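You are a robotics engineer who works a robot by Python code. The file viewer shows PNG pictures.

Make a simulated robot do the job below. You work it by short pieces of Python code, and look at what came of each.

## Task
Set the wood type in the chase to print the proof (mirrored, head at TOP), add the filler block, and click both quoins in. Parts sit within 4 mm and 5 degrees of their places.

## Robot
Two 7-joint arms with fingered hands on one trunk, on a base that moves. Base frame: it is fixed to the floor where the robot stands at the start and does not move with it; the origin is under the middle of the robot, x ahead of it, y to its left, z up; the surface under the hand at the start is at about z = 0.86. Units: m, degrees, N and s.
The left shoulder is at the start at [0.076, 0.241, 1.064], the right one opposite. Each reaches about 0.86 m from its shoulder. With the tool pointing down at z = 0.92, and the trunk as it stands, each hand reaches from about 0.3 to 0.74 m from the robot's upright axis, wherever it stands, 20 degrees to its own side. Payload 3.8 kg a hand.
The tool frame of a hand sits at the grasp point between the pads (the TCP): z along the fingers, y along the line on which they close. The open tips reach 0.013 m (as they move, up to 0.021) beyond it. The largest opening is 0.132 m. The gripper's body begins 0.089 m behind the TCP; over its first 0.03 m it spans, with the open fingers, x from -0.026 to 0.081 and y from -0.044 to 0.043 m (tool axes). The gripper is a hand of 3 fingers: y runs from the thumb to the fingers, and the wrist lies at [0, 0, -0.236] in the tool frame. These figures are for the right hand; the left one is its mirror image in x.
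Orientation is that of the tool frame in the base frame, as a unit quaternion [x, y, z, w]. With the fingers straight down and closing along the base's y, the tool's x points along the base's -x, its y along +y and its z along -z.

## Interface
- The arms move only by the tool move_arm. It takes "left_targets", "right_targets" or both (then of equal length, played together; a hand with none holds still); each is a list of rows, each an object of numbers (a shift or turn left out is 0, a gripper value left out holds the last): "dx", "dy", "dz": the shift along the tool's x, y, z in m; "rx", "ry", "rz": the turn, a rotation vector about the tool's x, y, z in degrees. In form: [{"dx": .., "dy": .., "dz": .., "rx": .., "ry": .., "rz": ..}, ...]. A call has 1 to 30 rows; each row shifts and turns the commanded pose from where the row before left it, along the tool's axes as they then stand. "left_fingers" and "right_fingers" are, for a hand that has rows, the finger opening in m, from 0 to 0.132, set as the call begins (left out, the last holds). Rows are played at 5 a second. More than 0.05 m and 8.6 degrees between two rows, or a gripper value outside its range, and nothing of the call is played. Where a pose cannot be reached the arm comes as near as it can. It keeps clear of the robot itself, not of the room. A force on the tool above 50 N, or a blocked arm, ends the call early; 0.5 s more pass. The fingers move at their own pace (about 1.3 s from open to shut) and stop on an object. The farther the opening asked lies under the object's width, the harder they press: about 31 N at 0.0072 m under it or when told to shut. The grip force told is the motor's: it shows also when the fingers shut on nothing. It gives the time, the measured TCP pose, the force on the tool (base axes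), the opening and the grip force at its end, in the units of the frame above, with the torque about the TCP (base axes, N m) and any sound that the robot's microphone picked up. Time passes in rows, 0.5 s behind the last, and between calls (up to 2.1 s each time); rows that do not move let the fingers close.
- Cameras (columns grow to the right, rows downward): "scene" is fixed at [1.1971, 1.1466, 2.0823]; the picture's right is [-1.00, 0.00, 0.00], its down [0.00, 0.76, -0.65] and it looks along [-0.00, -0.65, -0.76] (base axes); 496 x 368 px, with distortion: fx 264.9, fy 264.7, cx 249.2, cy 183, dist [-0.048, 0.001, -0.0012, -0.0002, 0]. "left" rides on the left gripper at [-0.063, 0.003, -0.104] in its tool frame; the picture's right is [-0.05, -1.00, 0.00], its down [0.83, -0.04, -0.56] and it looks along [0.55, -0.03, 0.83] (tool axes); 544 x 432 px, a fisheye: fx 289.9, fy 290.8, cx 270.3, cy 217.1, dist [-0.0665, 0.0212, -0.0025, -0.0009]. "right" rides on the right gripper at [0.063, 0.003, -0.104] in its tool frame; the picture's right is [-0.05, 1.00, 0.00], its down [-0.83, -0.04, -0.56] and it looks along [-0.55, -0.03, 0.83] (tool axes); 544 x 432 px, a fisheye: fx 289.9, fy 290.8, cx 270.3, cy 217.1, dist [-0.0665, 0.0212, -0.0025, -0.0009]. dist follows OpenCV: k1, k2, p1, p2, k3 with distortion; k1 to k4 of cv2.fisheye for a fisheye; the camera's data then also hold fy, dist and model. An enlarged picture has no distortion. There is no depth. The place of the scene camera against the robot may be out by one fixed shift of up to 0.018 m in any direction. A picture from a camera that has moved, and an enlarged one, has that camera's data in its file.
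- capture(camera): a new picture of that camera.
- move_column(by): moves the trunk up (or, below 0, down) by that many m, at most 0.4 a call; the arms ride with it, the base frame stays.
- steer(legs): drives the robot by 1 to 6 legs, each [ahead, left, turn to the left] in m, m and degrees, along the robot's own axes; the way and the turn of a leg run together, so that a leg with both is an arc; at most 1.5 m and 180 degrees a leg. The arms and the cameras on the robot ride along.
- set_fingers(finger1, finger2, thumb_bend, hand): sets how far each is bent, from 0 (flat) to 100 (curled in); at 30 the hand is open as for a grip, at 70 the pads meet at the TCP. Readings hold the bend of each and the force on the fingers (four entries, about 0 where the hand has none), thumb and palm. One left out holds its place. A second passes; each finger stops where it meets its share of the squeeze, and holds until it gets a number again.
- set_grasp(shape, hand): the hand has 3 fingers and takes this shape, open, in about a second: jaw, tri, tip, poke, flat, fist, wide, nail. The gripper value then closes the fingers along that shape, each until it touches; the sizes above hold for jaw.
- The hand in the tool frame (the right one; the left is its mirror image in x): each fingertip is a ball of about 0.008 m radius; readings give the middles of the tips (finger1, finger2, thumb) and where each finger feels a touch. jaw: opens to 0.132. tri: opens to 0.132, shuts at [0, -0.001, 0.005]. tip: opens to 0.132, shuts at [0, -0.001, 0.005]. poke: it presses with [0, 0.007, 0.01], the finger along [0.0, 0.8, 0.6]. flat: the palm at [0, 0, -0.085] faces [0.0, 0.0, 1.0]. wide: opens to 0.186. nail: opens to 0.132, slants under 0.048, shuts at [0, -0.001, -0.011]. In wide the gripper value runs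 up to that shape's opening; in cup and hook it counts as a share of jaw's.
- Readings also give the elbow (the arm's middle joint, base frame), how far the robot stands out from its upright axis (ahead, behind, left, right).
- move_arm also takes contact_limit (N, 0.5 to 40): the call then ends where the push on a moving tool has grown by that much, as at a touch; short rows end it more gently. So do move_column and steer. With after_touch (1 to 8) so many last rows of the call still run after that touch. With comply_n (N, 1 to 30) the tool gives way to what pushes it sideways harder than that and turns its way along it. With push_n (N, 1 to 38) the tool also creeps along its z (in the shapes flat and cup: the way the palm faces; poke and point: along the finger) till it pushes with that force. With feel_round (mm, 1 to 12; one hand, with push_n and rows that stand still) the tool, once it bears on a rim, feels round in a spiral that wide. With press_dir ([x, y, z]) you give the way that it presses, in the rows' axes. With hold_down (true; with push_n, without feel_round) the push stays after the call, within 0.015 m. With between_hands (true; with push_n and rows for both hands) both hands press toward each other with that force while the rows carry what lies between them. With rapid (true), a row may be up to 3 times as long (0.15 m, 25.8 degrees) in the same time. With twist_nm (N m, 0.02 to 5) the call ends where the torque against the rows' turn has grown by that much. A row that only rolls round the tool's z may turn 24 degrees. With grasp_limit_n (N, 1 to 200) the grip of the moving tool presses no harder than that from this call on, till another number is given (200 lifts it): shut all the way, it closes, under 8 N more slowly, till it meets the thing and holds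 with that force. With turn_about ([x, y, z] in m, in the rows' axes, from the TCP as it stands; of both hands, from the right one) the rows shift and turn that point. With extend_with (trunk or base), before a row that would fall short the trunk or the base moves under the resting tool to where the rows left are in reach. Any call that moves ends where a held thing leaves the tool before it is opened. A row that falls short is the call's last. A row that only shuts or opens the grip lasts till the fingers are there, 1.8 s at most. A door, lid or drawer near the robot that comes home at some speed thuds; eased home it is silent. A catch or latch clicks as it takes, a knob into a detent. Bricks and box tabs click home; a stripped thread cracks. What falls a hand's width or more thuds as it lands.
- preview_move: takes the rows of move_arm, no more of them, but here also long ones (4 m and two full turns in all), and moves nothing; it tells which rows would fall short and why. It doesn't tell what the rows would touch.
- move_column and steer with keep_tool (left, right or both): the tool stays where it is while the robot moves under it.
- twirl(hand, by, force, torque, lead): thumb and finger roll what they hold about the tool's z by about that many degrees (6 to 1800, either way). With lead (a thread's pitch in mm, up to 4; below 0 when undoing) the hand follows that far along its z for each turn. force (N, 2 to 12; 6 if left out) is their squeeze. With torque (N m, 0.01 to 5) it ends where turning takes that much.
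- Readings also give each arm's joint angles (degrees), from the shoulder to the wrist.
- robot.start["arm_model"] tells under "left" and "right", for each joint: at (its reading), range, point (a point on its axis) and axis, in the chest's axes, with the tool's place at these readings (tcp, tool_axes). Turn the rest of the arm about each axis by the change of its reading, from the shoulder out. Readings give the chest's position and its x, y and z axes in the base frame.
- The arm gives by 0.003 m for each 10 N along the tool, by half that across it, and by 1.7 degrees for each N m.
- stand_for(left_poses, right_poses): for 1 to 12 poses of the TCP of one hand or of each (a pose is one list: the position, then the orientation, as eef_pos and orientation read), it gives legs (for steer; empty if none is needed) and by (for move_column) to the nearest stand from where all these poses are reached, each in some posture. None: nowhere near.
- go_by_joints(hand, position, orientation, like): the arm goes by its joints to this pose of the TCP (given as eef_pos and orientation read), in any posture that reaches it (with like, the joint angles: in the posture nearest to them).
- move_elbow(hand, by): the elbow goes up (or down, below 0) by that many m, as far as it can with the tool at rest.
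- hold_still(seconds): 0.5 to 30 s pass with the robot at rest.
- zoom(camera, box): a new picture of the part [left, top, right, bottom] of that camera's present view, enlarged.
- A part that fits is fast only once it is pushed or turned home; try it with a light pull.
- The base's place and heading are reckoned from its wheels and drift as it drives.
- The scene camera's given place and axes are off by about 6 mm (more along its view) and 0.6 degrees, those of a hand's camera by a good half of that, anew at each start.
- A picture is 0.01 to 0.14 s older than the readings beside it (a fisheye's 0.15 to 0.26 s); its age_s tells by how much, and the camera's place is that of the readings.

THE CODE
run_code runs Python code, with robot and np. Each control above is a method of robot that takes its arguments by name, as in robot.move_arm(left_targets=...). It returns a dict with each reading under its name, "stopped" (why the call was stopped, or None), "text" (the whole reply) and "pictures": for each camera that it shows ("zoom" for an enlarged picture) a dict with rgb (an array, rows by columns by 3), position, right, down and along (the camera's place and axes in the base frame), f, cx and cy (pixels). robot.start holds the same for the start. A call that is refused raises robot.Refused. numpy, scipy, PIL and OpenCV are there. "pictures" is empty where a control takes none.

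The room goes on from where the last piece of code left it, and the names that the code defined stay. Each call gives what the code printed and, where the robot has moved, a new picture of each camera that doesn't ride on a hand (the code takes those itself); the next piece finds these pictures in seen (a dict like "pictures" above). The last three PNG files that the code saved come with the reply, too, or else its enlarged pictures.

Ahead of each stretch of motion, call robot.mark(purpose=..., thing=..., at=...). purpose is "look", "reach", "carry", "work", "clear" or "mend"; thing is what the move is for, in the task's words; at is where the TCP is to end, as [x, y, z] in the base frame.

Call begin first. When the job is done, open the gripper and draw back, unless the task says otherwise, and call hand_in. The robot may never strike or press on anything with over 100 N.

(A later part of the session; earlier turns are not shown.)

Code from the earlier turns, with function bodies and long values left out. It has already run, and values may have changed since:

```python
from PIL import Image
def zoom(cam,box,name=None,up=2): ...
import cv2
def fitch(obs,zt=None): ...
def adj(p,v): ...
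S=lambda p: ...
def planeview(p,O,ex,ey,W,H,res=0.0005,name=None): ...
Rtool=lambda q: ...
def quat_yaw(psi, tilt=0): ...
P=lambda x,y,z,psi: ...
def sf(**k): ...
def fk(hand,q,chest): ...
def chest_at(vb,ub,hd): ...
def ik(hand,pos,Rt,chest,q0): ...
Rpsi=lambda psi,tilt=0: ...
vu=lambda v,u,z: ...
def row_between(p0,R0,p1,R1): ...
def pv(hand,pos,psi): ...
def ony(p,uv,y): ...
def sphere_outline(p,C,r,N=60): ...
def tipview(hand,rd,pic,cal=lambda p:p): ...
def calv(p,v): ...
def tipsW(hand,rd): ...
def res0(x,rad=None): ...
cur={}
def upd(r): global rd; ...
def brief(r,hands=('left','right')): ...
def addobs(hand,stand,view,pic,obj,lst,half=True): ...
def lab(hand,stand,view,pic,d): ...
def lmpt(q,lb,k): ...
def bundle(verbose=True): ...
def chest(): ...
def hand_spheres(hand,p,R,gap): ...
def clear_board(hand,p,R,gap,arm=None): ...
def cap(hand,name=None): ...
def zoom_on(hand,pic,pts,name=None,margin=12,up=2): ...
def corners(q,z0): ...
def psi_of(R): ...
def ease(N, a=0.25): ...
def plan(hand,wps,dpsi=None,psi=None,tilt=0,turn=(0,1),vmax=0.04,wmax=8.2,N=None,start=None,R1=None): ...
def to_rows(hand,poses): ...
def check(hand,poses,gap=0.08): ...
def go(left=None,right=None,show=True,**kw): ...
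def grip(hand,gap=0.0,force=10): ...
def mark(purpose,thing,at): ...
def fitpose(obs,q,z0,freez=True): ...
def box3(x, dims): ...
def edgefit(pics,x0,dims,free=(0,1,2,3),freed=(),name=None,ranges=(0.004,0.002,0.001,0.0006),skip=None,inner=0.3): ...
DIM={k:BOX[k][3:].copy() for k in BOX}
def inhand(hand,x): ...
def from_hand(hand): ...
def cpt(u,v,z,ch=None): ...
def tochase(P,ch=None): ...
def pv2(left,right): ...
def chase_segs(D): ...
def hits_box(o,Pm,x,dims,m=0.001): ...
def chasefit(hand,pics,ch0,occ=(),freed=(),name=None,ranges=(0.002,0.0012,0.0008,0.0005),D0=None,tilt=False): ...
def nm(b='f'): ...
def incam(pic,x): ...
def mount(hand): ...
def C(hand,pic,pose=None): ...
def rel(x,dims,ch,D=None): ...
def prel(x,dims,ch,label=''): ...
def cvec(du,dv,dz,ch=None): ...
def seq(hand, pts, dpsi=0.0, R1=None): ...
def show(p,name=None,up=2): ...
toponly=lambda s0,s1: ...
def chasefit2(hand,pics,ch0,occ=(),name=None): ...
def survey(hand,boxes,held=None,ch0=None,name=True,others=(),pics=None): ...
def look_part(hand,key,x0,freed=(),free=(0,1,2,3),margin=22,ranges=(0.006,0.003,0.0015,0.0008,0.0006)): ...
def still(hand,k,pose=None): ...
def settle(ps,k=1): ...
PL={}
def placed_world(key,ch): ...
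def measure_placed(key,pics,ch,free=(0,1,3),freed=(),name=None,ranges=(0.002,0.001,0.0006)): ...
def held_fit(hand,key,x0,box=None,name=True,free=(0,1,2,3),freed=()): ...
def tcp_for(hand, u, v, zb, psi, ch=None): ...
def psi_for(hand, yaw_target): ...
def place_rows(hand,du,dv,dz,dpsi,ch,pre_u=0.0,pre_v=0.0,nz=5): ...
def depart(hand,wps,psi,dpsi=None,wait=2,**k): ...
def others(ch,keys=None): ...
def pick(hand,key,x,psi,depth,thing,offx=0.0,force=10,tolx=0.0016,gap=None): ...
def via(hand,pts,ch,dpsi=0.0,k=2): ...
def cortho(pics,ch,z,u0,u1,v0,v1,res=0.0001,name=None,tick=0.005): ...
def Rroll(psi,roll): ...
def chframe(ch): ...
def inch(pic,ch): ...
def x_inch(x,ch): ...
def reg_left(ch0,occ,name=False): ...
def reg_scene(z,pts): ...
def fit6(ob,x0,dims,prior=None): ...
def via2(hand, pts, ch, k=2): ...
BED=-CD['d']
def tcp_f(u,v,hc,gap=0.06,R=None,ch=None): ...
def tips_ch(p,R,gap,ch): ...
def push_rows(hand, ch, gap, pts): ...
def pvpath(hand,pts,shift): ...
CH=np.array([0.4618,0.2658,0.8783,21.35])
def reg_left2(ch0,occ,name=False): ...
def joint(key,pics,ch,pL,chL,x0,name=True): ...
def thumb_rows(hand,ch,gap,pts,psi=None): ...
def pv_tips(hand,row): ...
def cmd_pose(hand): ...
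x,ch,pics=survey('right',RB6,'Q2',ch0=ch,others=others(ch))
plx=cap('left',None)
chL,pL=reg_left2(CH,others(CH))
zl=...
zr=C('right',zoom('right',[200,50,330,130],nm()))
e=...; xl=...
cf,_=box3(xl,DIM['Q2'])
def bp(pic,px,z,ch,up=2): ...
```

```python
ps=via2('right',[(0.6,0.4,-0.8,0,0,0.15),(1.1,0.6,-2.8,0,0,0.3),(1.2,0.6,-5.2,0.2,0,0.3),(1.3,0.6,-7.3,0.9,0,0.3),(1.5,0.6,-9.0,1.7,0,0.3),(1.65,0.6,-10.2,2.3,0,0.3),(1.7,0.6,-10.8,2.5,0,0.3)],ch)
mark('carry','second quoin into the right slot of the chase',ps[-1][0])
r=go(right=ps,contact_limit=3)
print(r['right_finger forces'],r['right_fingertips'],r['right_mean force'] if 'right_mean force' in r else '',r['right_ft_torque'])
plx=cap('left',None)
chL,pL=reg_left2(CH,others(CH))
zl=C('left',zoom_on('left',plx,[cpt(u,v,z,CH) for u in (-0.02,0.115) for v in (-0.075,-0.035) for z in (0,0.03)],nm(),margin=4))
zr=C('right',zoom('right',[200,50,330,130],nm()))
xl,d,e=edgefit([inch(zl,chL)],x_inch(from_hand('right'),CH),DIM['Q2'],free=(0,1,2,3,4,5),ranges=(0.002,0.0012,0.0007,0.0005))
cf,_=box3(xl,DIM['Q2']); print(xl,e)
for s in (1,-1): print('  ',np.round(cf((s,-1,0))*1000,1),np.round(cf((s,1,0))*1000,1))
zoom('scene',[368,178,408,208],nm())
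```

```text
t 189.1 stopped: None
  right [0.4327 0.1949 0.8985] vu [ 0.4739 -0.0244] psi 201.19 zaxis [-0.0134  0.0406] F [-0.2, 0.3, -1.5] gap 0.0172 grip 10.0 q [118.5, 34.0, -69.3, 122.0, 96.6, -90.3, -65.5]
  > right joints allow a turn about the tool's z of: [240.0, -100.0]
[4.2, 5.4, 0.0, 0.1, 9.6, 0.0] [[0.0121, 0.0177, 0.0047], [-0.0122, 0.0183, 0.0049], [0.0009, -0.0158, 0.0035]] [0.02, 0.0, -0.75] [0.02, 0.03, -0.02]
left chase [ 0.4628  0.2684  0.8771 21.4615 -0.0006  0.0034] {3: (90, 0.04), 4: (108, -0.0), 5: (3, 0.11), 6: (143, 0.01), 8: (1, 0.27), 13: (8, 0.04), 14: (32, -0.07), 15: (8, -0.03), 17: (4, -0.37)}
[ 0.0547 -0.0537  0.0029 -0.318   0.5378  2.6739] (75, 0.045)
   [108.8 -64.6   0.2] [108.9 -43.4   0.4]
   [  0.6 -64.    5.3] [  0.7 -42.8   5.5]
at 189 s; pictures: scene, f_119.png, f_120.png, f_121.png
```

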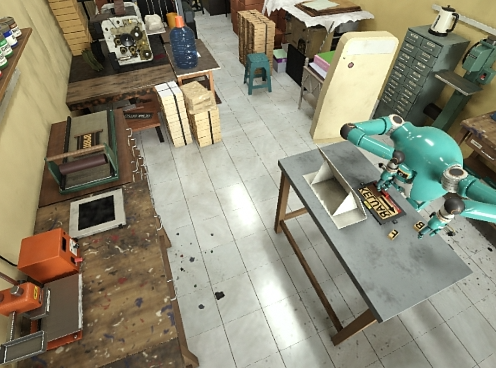

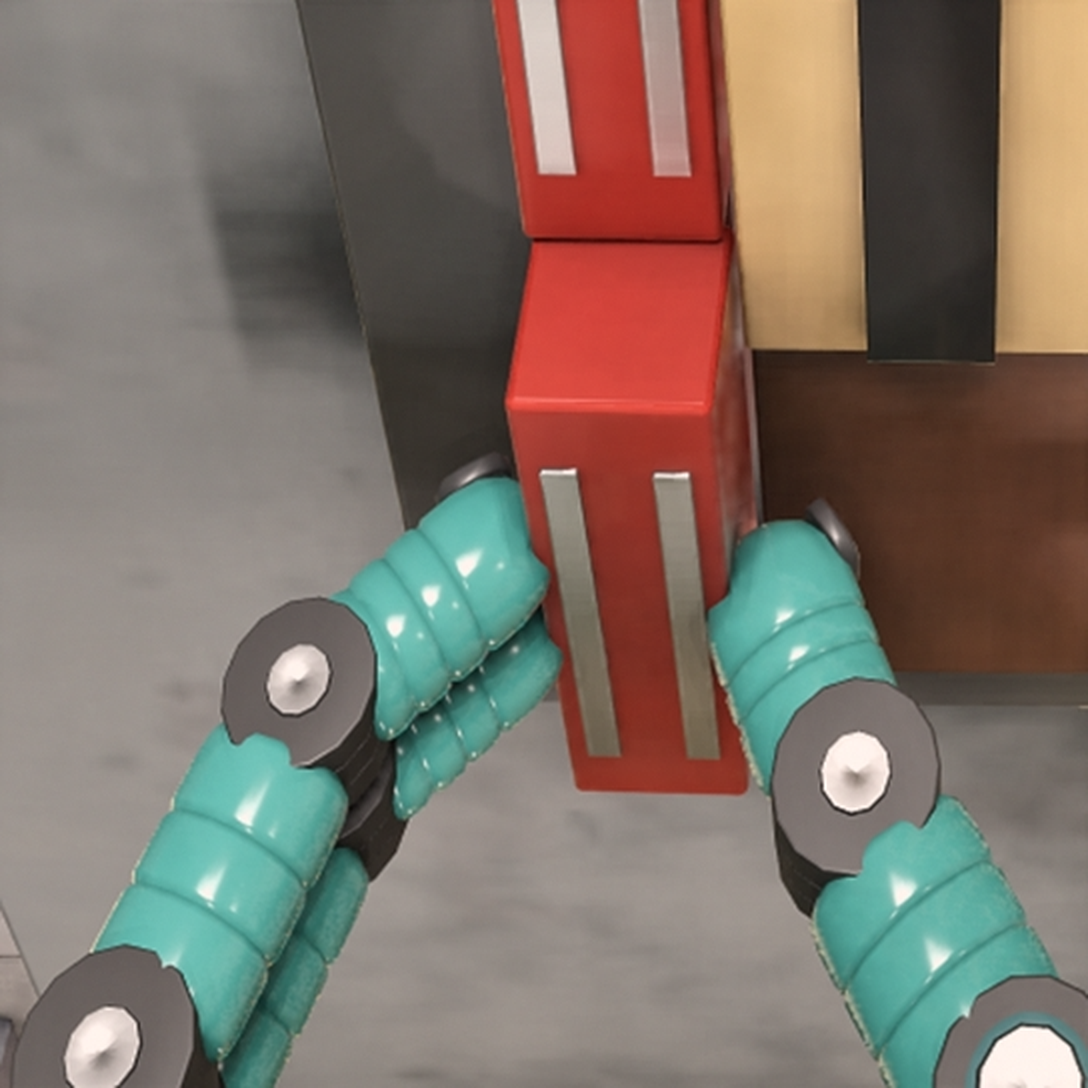

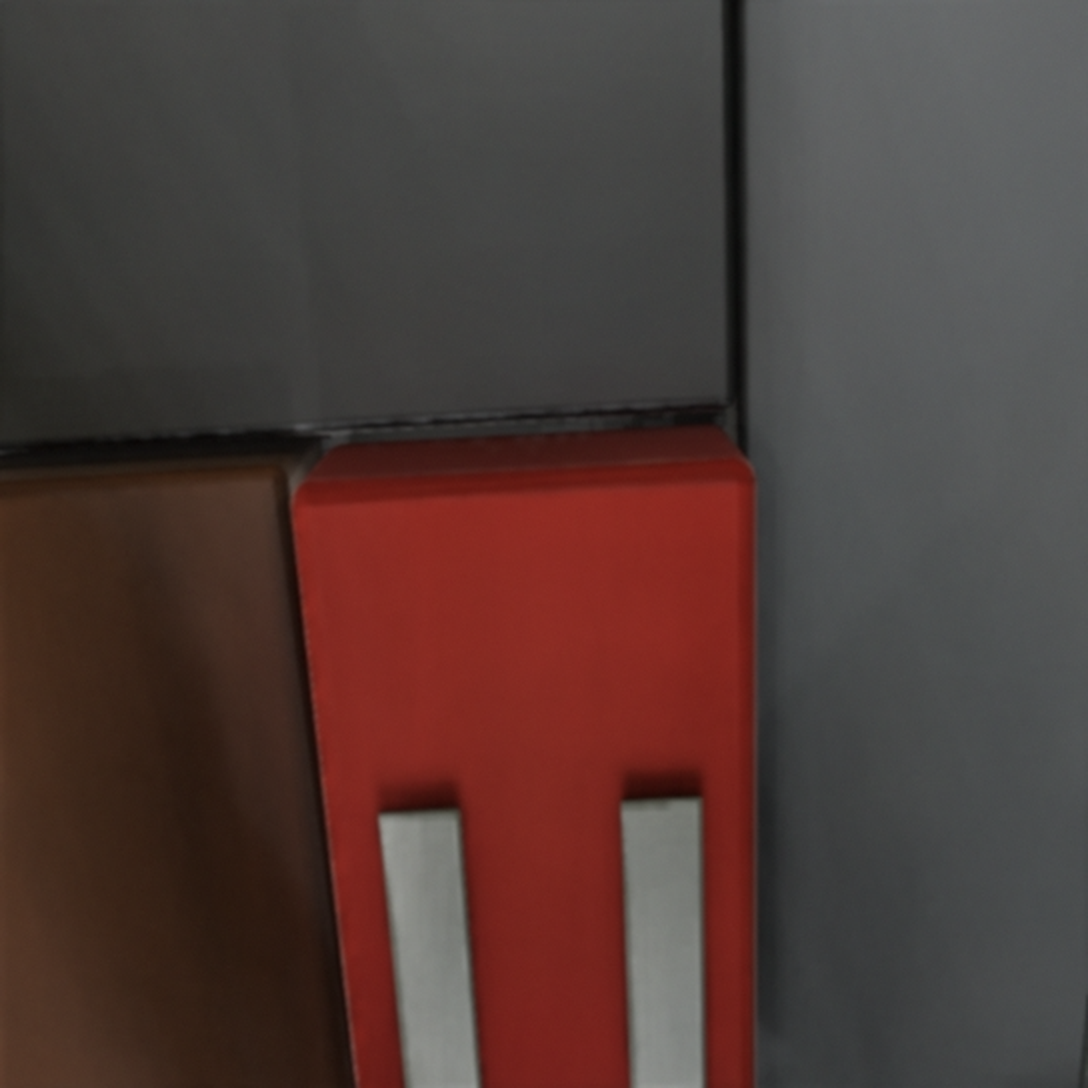

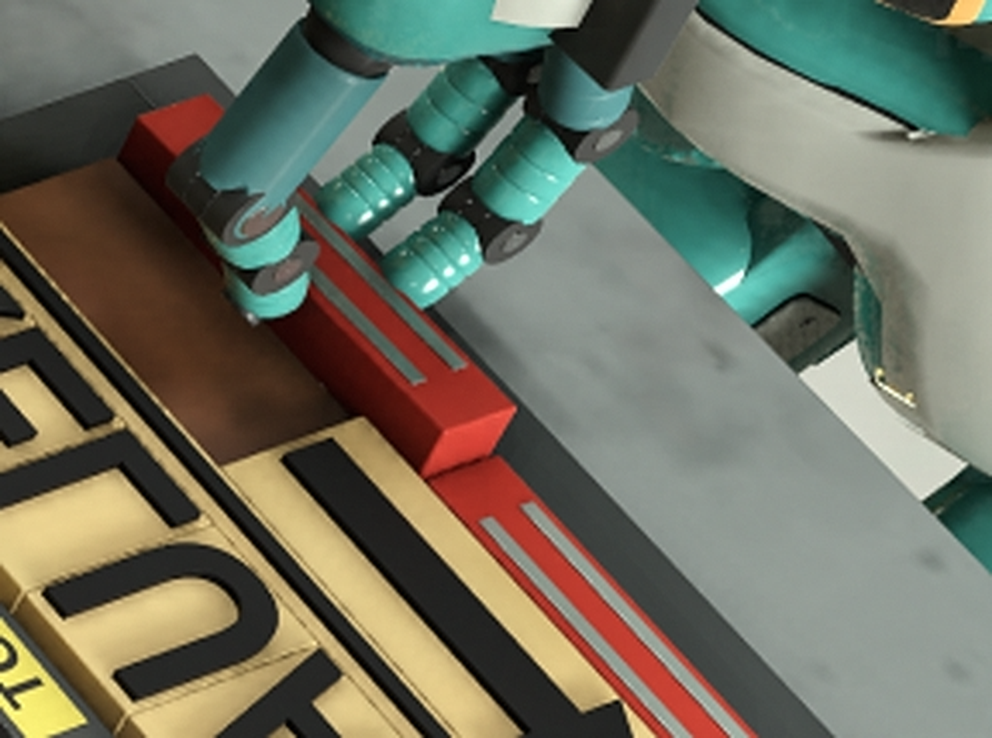

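```python
ps=via2('right',[(0,0.05,-1.0,0,0,0.1),(0,0.1,-2.0,0,0,0.2),(0,0.1,-2.4,0,0,0.2)],ch,k=1)
mark('carry','second quoin into the right slot of the chase',ps[-1][0])
r=go(right=ps,contact_limit=3)
F=np.array(r['right_contact_force']); print(r['right_finger forces'],r['right_ft_torque'])
if not r['stopped'] and F[2]<1.0:
    r=go(right=still('right',3),right_fingers=0.0245)
plx=cap('left',None)
chL,pL=reg_left2(CH,others(CH))
zl=C('left',zoom_on('left',plx,[cpt(u,v,z,CH) for u in (-0.02,0.115) for v in (-0.075,-0.035) for z in (0,0.03)],nm(),margin=4))
zr=C('right',zoom('right',[180,40,360,300],nm()))
zoom('scene',[368,178,408,208],nm())
```

```text
t 190.1 stopped: None
  right [0.4317 0.1962 0.8952] vu [ 0.4735 -0.026 ] psi 201.19 zaxis [-0.0134  0.0406] F [0.6, 0.4, -0.1] gap 0.0172 grip 10.4 q [118.3, 34.0, -69.5, 122.1, 96.2, -90.2, -65.5]
  > right joints allow a turn about the tool's z of: [240.0, -100.0]
[4.2, 5.4, 0.0, 0.0, 9.6, 0.0] [0.03, 0.01, 0.0]
t 191.5 stopped: None
  right [0.4317 0.1962 0.8956] vu [ 0.4735 -0.026 ] psi 201.18 zaxis [-0.0122  0.0423] F [-0.3, -0.5, 0.5] gap 0.0235 grip 0.1 q [118.3, 34.0, -69.5, 122.1, 96.3, -90.2, -65.5]
  > right joints allow a turn about the tool's z of: [240.0, -100.0]
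left chase [ 0.4628  0.2683  0.8771 21.4608  0.0001  0.0026] {3: (90, 0.04), 4: (101, -0.0), 5: (13, -0.02), 6: (141, 0.01), 8: (2, 0.22), 9: (2, -0.05), 13: (8, 0.05), 14: (32, -0.07), 15: (8, -0.05), 16: (12, -0.43), 17: (2, 0.02)}
at 192 s; pictures: scene, f_122.png, f_123.png, f_124.png
```

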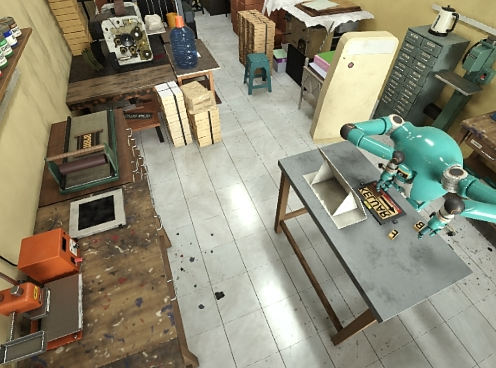

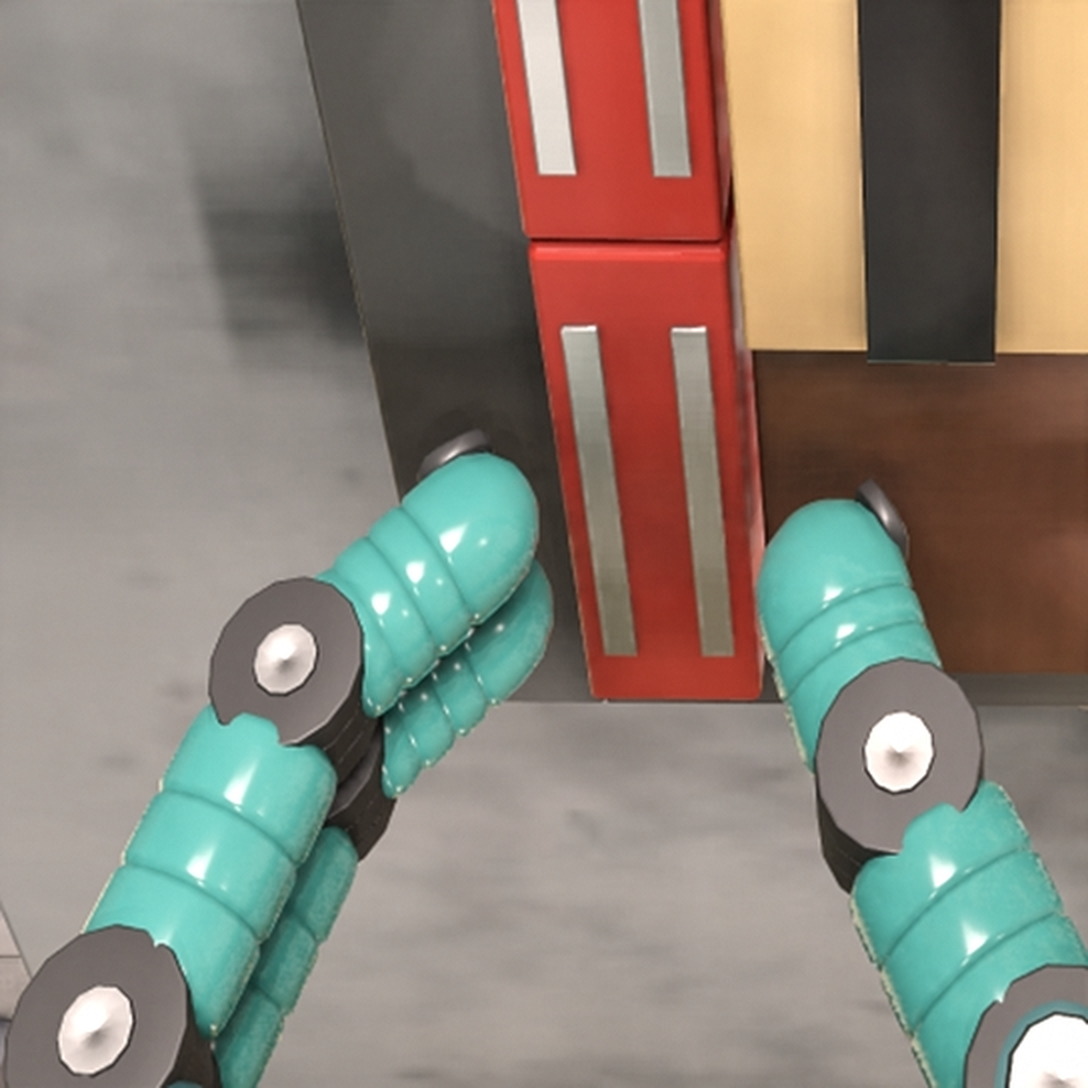

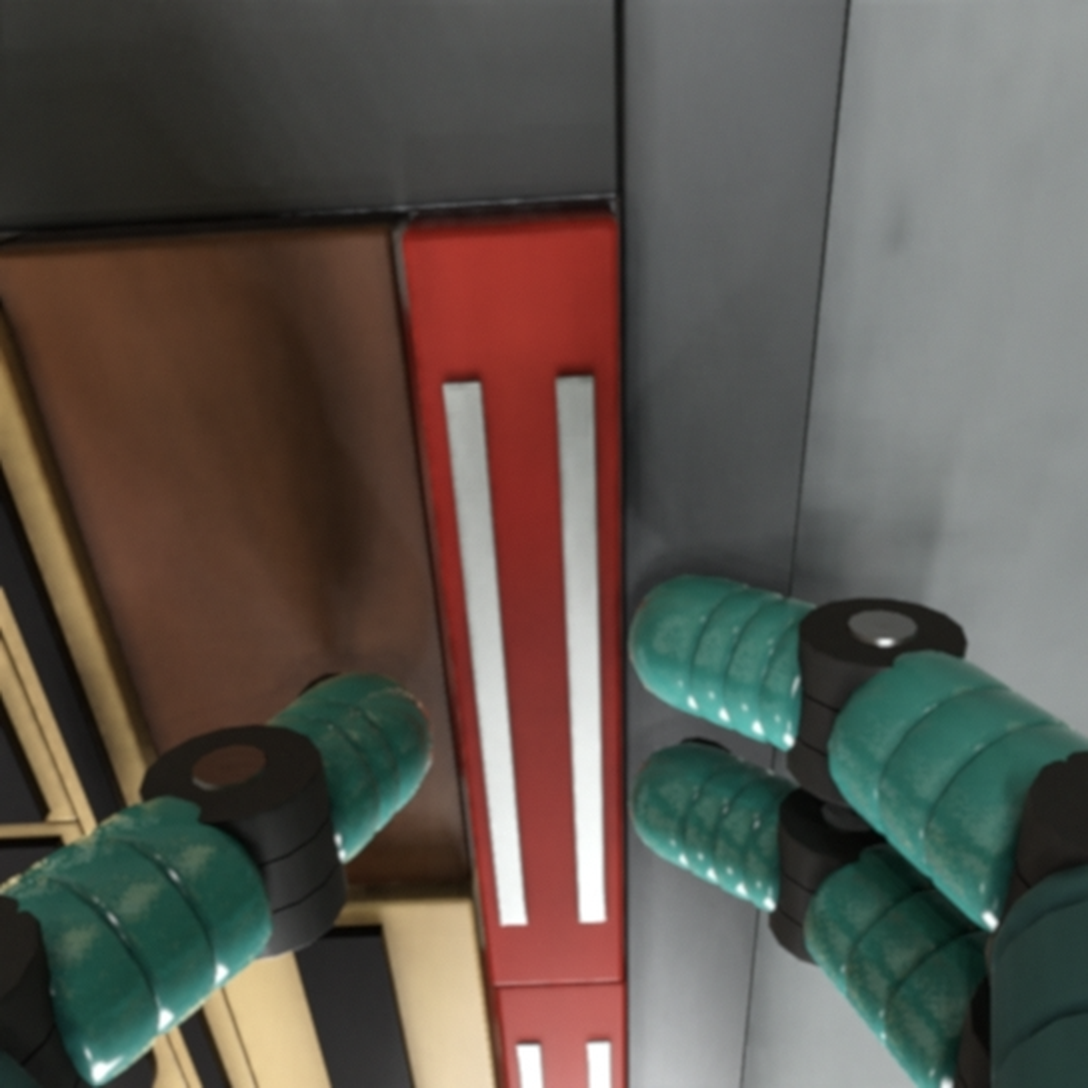

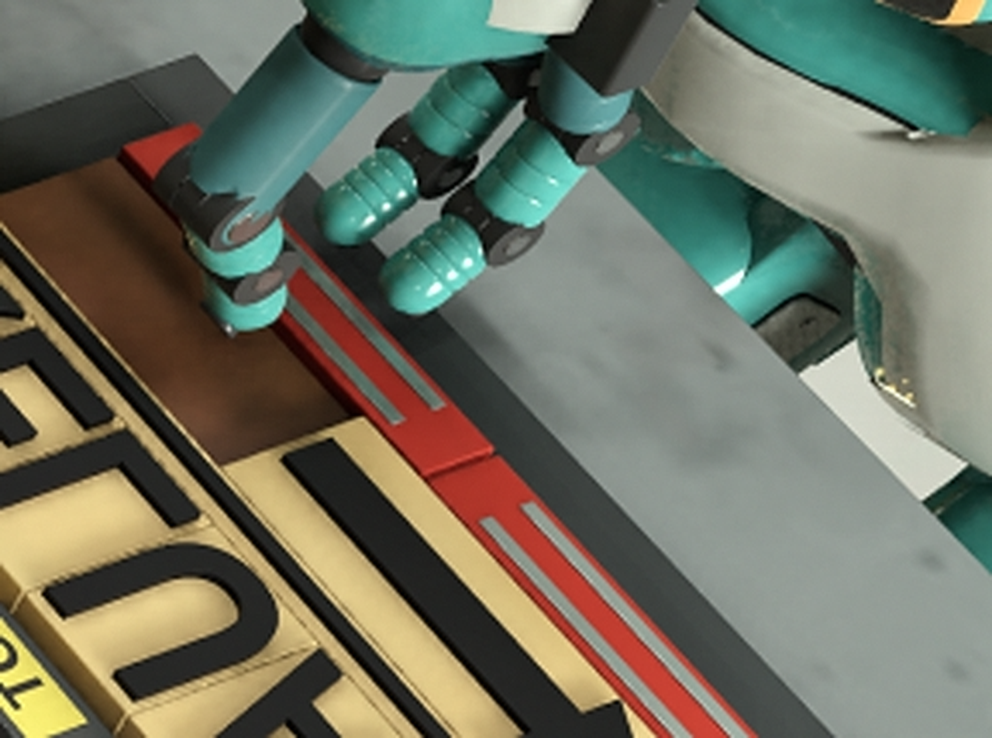

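```python
cp=cmd_pose('right'); print(cp[0],cur['right'][0],tips_ch(*cur['right'],0.0255,CH))
ps=via2('right',[(0,-0.5,3.5,-0.5),(-0.2,-4,6.8,-1.2),(-0.4,-11,7.6,-1.9),(-0.5,-17.5,7.2,-2.4),(-0.6,-20,5.5,-2.5),(-0.6,-20.2,3.4,-2.5),(-0.6,-20.2,1.4,-2.5),(-0.6,-20.2,-0.6,-2.5),(-0.6,-20.2,-2.6,-2.5),(-0.6,-20.2,-4.3,-2.5)],ch)
print([np.round(tips_ch(p,R,0.0255,CH),1).tolist() for p,R in ps[::2]], ps[-1][0])
check('right',ps,0.025)
mark('work','press the second quoin home till it clicks',ps[-1][0])
r=go(right=ps,contact_limit=28)
print(r['right_mean force'],r['right_finger forces'],r.get('right_touch'))
plx=cap('left',None)
zoom_on('left',plx,[cpt(u,v,z,CH) for u in (-0.02,0.115) for v in (-0.075,-0.035) for z in (0,0.03)],nm(),margin=4)
zoom('scene',[368,178,408,208],nm())
```

```text
[0.4322 0.1953 0.8967] [0.4317 0.1962 0.8956] [array([ 53.6, -74.1,  15.5]), array([ 53.7, -32.6,  16.7])]
[[[53.6, -74.6, 19.0], [53.8, -33.1, 20.2]], [[53.4, -85.1, 23.1], [53.5, -43.6, 24.3]], [[53.2, -94.1, 21.0], [53.3, -52.6, 22.2]], [[53.2, -94.3, 16.9], [53.3, -52.8, 18.1]], [[53.2, -94.3, 12.9], [53.3, -52.8, 14.1]], [[53.2, -94.3, 11.2], [53.3, -52.8, 12.4]]] [0.4127 0.1894 0.8913]
right 12 rows; max step 0.007, turn 0.7; board clearance 0.148; ik err 0.0; q end [120.  31. -71. 123.  97. -91. -61.] | every row is in reach
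t 194.6 stopped: None
  right [0.4133 0.189  0.8968] vu [ 0.4537 -0.026 ] psi 201.76 zaxis [0.0028 0.0077] F [0.3, -1.1, 9.8] gap 0.0247 grip 0.0 q [119.8, 31.4, -70.6, 123.3, 97.4, -90.8, -61.9]
  > right joints allow a turn about the tool's z of: [260.0, -110.0]
  > heard: snap
[0.76, -1.08, 8.78] [0.1, 0.1, 0.0, 0.0, 10.0, 0.0] [None, None, [0.0024, -0.0228, 0.0138]]
at 195 s; pictures: scene, f_125.png, f_126.png
```

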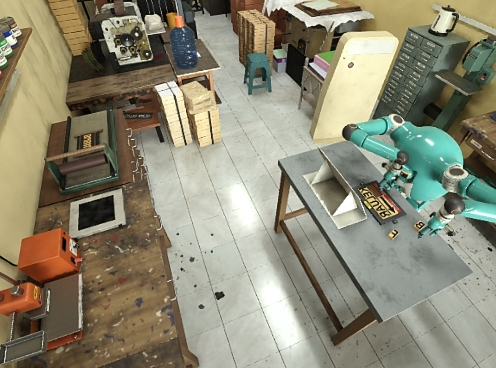

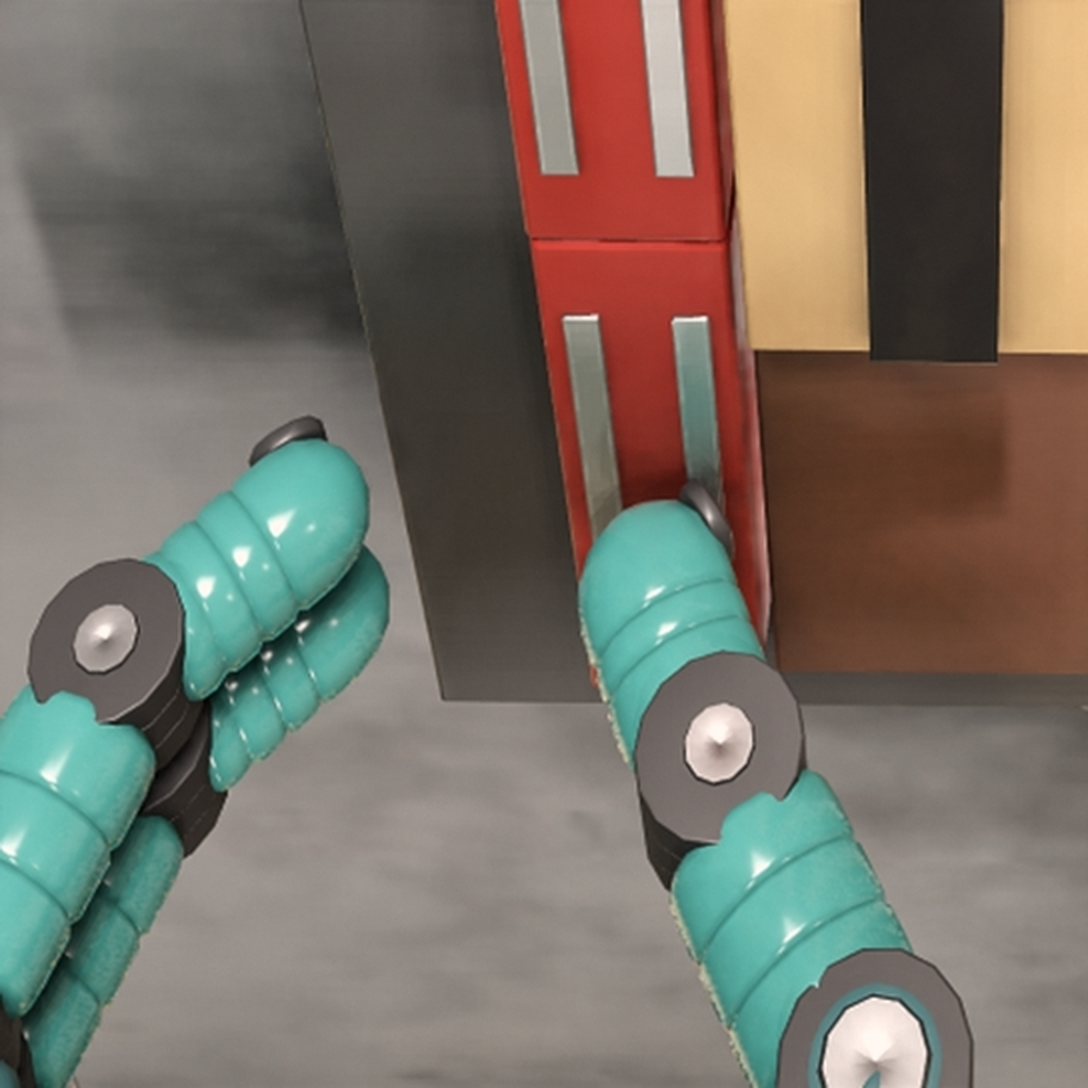

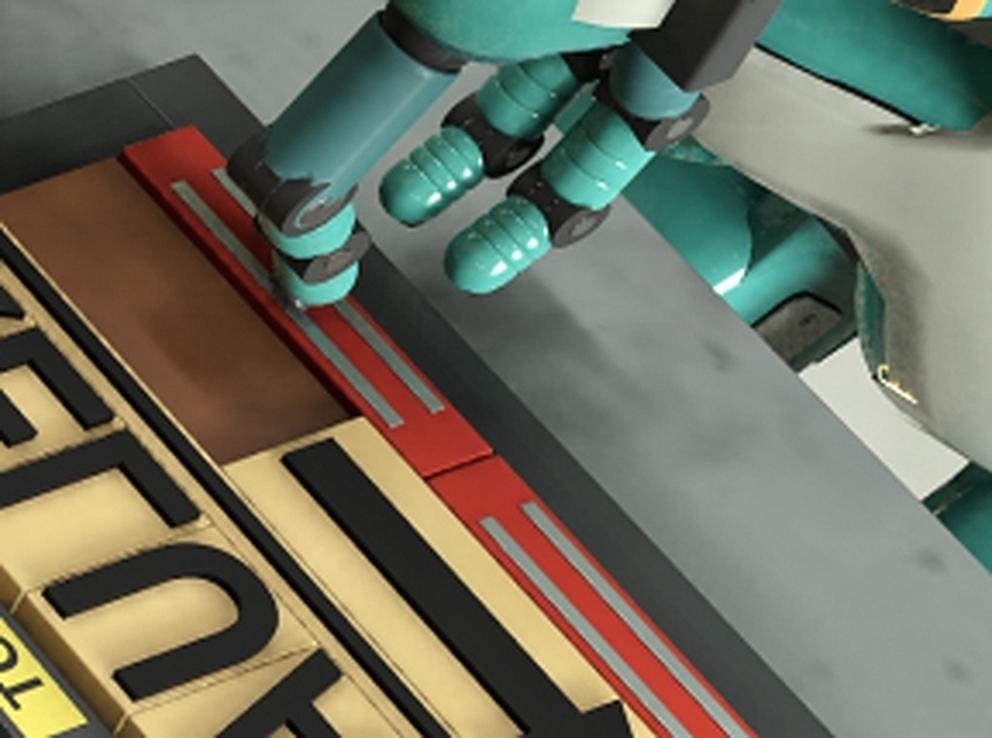

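```python
PL['Q2']=np.array([0.0546,-0.0540,90.0])
cp=cmd_pose('right'); cur['right']=cp; p0=cp[0]
tgt=p0+cvec(0.012,0.0,0.065,CH)
ps=settle(plan('right',[p0+[0,0,0.035],tgt],psi=201.3,vmax=0.025),1)
check('right',ps,0.03)
mark('clear','second quoin',tgt)
r=go(right=ps)
pr=cap('right',nm())
_,ch,pics=survey('right',[[130,90,400,360],[60,80,280,300],[240,40,440,240]],None,ch0=CH,others=others(CH))
zoom('scene',[358,178,418,223],nm())
```

```text
right 7 rows; max step 0.019, turn 0.1; board clearance 0.150; ik err 0.0; q end [125.  35. -64. 122. 107. -95. -63.] | every row is in reach
t 196.2 stopped: None
  right [0.4188 0.1774 0.9592] vu [ 0.4546 -0.0132] psi 201.19 zaxis [-0.0022  0.0039] F [0.4, 0.0, 0.1] gap 0.0241 grip 0.1 q [124.4, 34.8, -63.5, 122.4, 106.7, -95.1, -62.8]
  > right joints allow a turn about the tool's z of: [260.0, -110.0]
chase [ 0.4642  0.2629  0.8805 21.5589 -0.0025  0.0054] {4: (60, -0.01), 5: (13, 0.01), 6: (52, 0.02), 7: (19, 0.02), 13: (4, 0.74), 14: (16, -0.18), 15: (1, 0.73)}
at 196 s; pictures: scene, f_127.png, f_128.png, f_129.png
```

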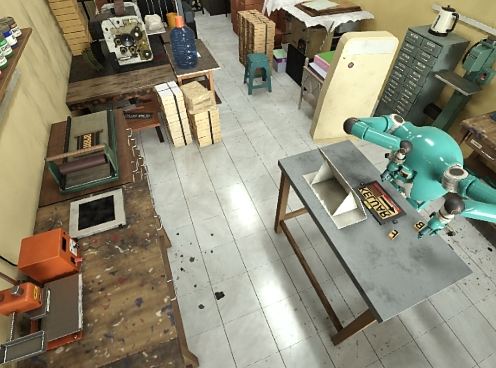

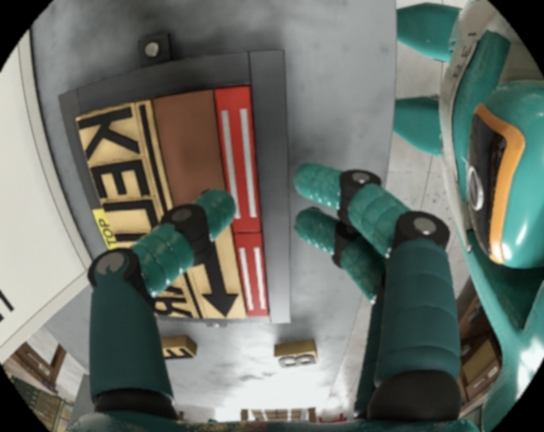

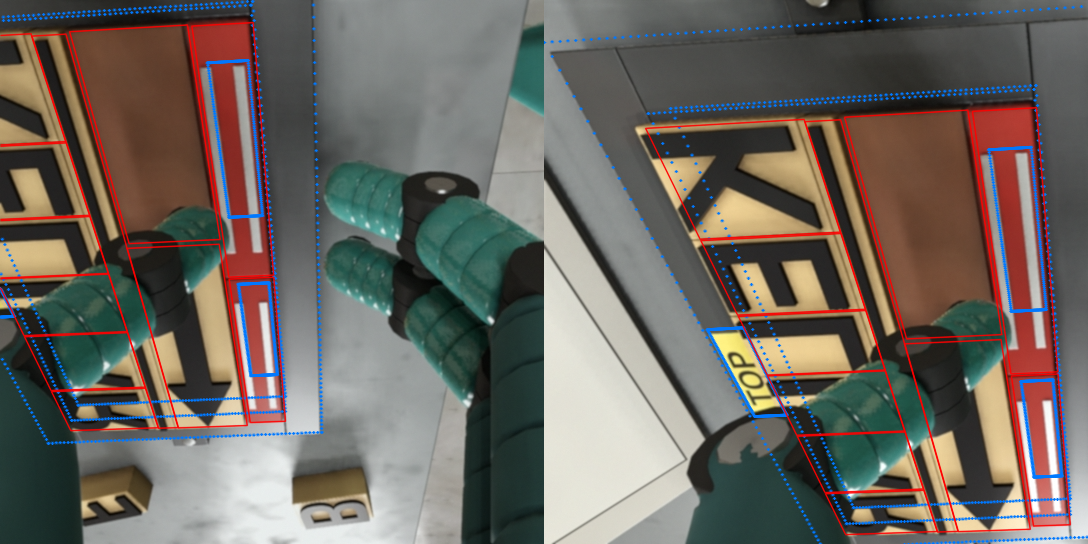

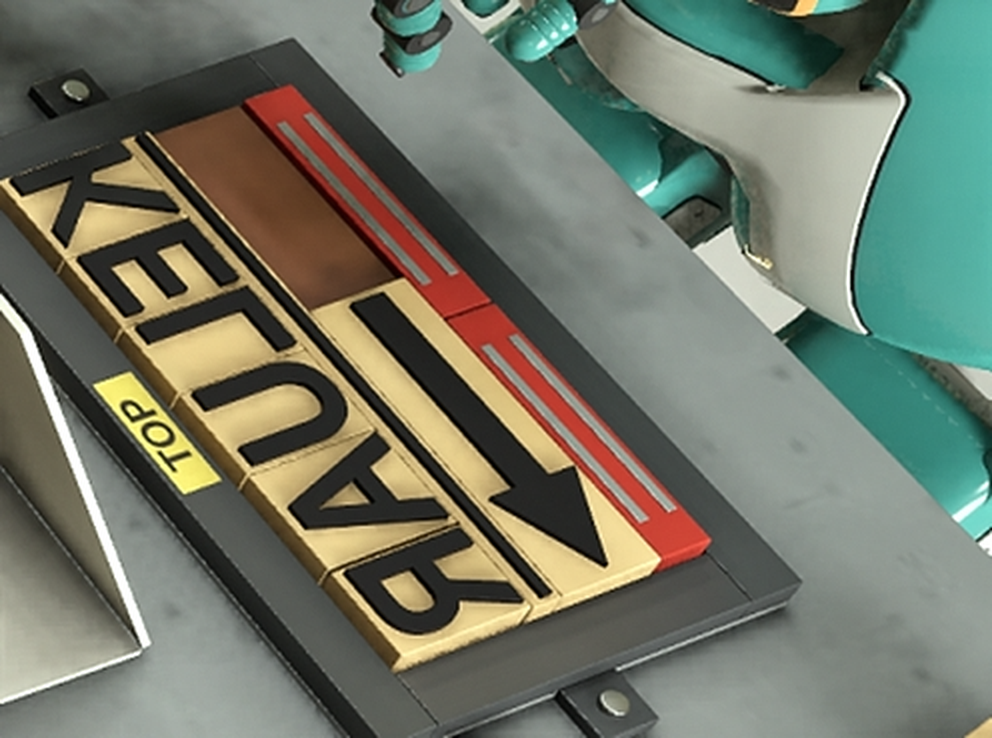

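```python
p0=cur['right'][0]
tgt=vu(0.46,0.13,1.0)
ps=settle(plan('right',[tgt],psi=201.3,vmax=0.04),1)
check('right',ps,0.09)
mark('clear','the locked chase',tgt)
r=go(right=ps,right_fingers=0.09)
pr=cap('right',nm())
plx=cap('left',None)
chL,pL=reg_left2(CH,others(CH))
zz=[C('left',zoom_on('left',plx,[cpt(u,v,z,CH) for u in uu for v in (-0.085,0.085) for z in (0,0.012)],None,margin=3)) for uu in ((-0.13,0.0),(-0.01,0.13))]
cortho(zz,chL,0.0085,-0.135,0.135,-0.09,0.09,res=0.00025,name=nm(),tick=0.01)
zoom('scene',[285,140,445,260],nm())
```

```text
right 8 rows; max step 0.037, turn 0.1; board clearance 0.156; ik err 0.0; q end [ 119.   63.  -51.  136.  120. -101.  -74.] | every row is in reach
t 198.1 stopped: None
  right [0.4746 0.0469 0.9992] vu [0.4592 0.1287] psi 201.19 zaxis [-0.0023 -0.0033] F [-0.5, 0.6, -0.3] gap 0.0862 grip 0.1 q [120.6, 62.9, -51.7, 135.8, 120.6, -100.1, -74.2]
  > right joints allow a turn about the tool's z of: [260.0, -100.0]
left chase [ 0.4626  0.2683  0.8771 21.4227  0.0001  0.0015] {3: (90, 0.04), 4: (162, -0.0), 5: (5, 0.13), 6: (143, 0.0), 13: (8, 0.06), 14: (32, -0.06), 15: (8, -0.04)}
at 198 s; pictures: scene, f_130.png, f_131.png, f_132.png
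```

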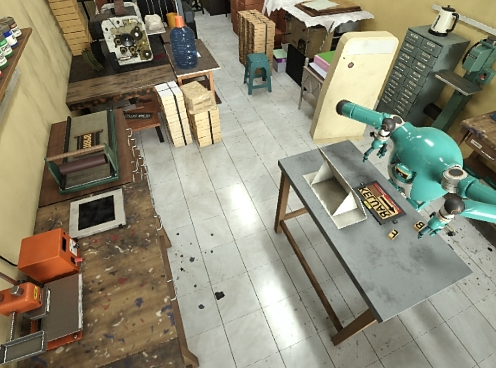

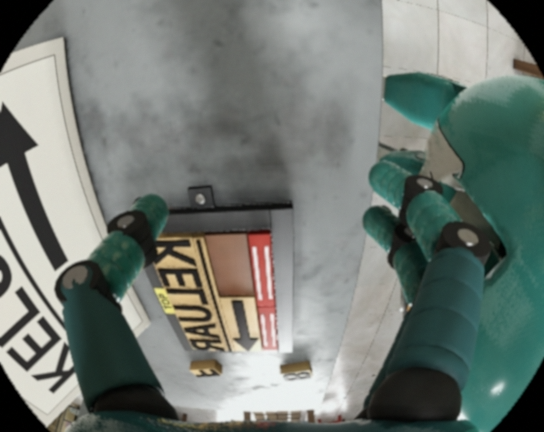

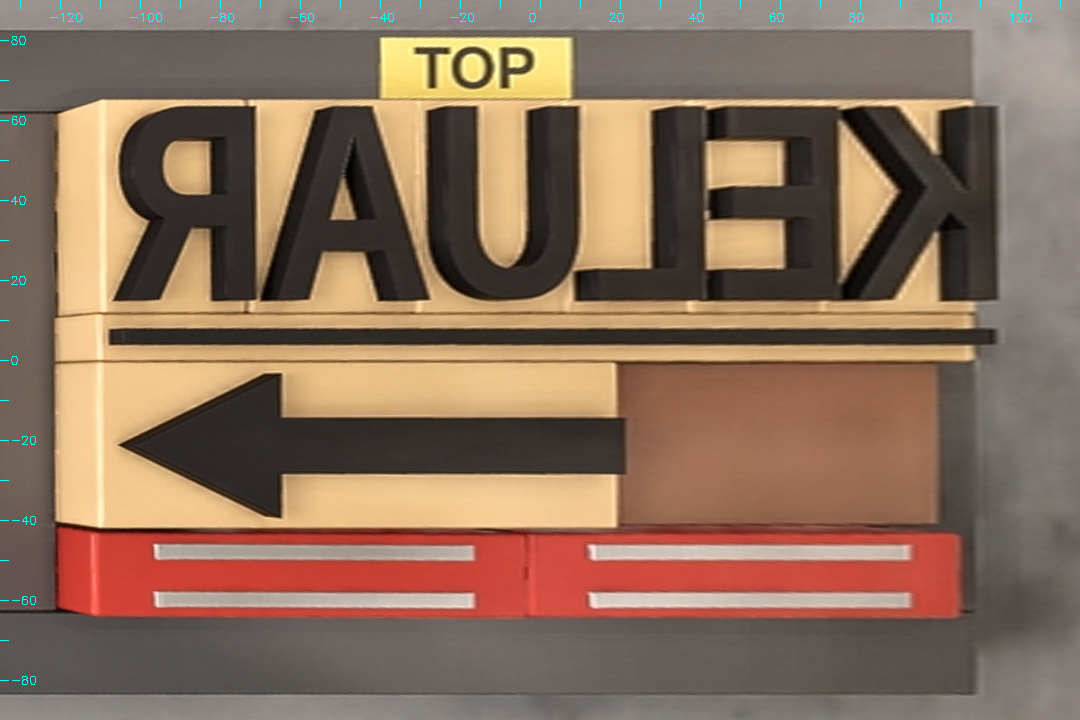

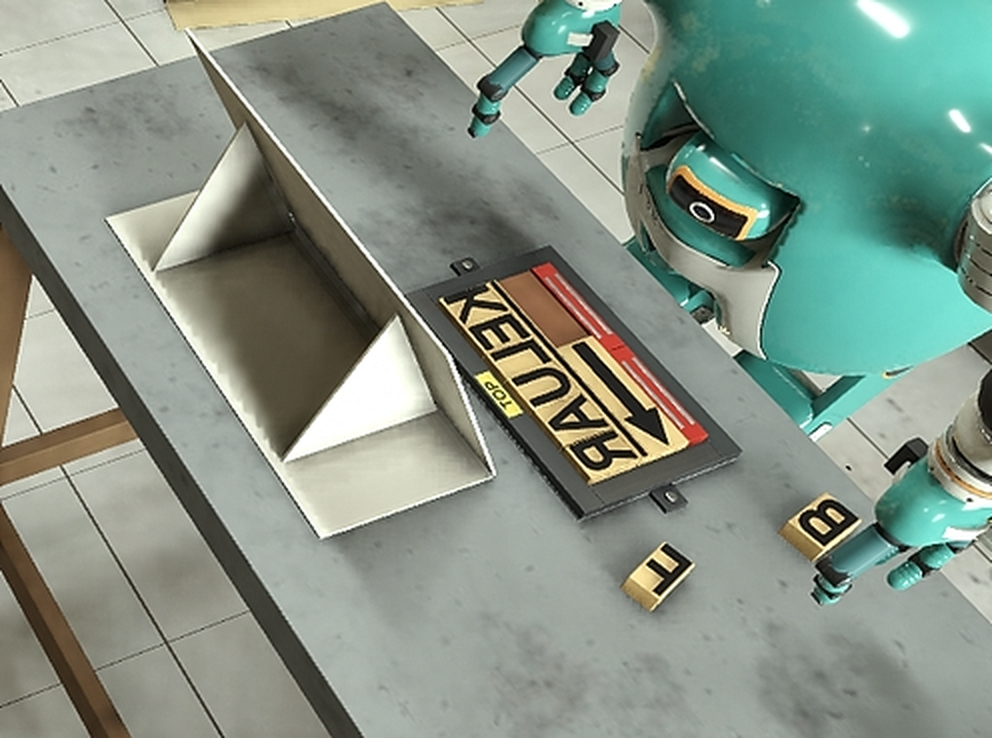

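```python
a=robot.start['pictures']['scene']['rgb']; b=robot.capture(camera='scene')['pictures']['scene']['rgb']
cr=lambda im: cv2.resize(im[135:275,275:455],None,fx=3,fy=3,interpolation=cv2.INTER_CUBIC)
Image.fromarray(np.hstack([cr(a),cr(b)])).save(nm())
zoom('right',[0,30,200,430],nm())
z=zoom_on('left',plx,[vu(v,u,zz_) for v,zz_ in ((0.65,0.865),(0.75,1.11)) for u in (-0.148,0.258)],nm(),margin=3)
```

```text
at 198 s; pictures: f_133.png, f_134.png, f_135.png
```

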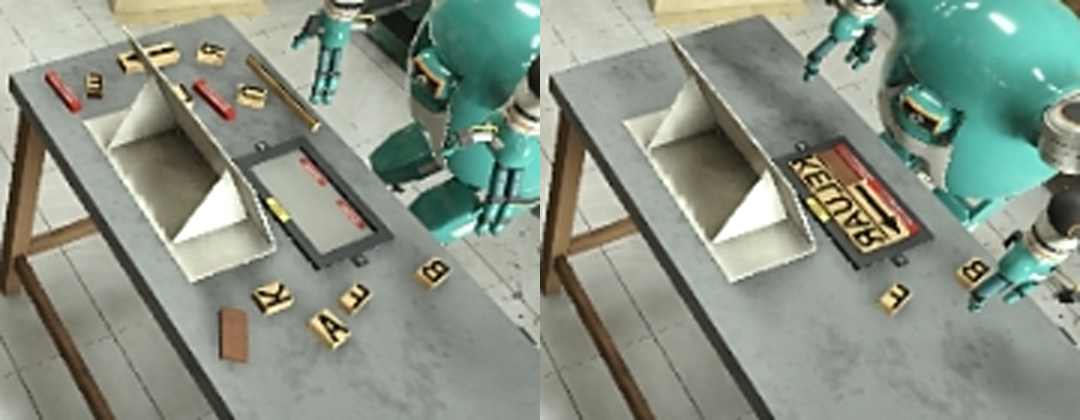

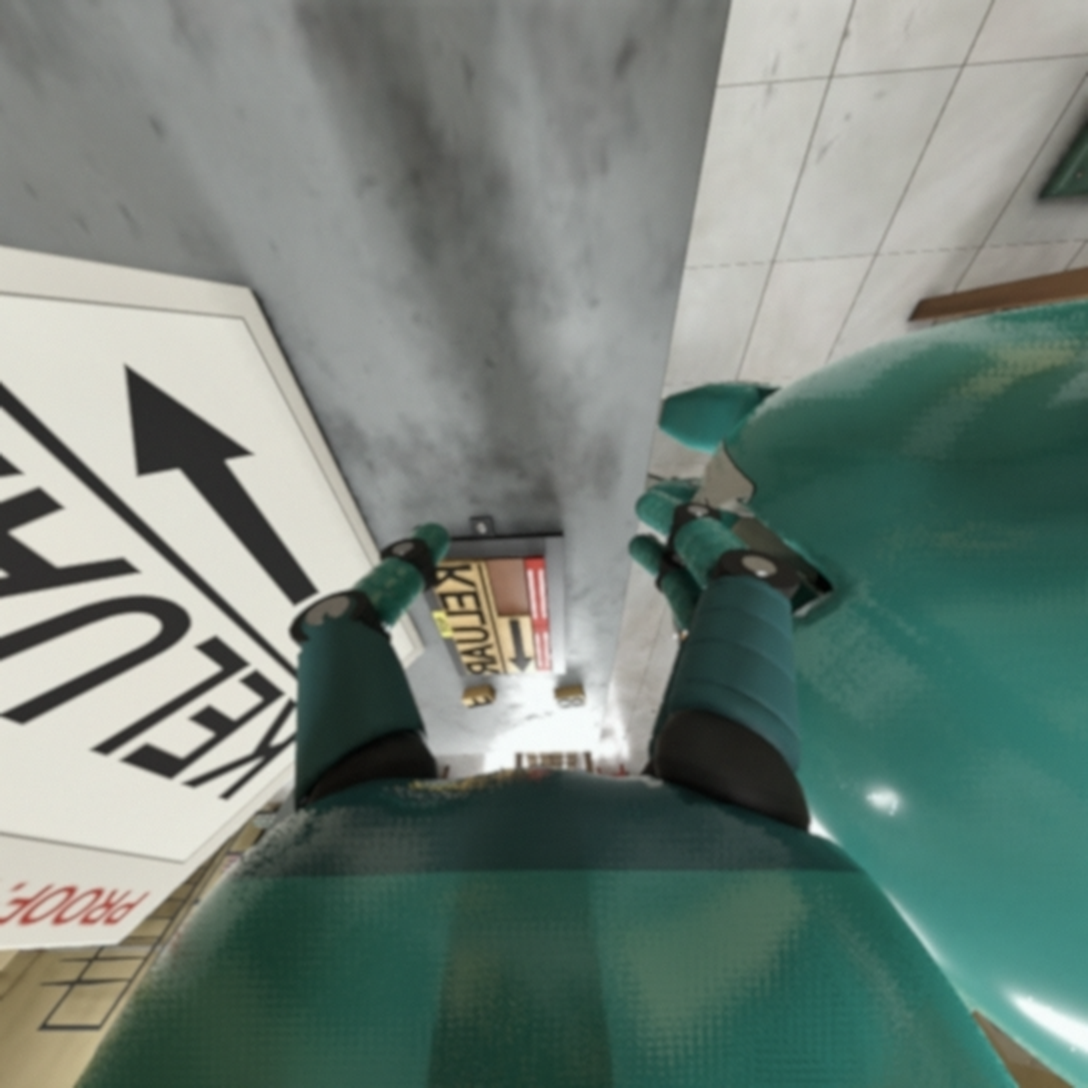

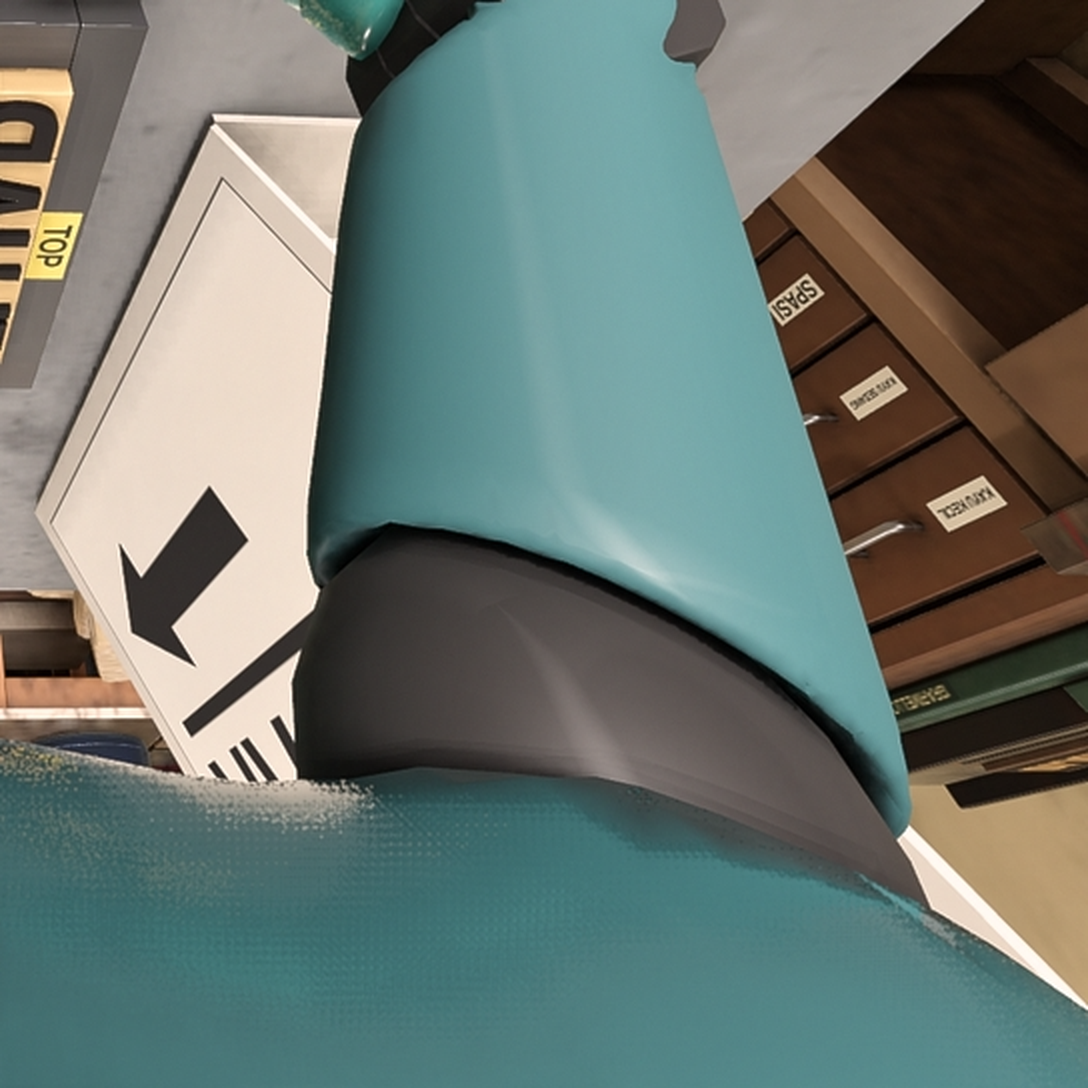

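Request:
hand_in()

```text
Handed in.
```

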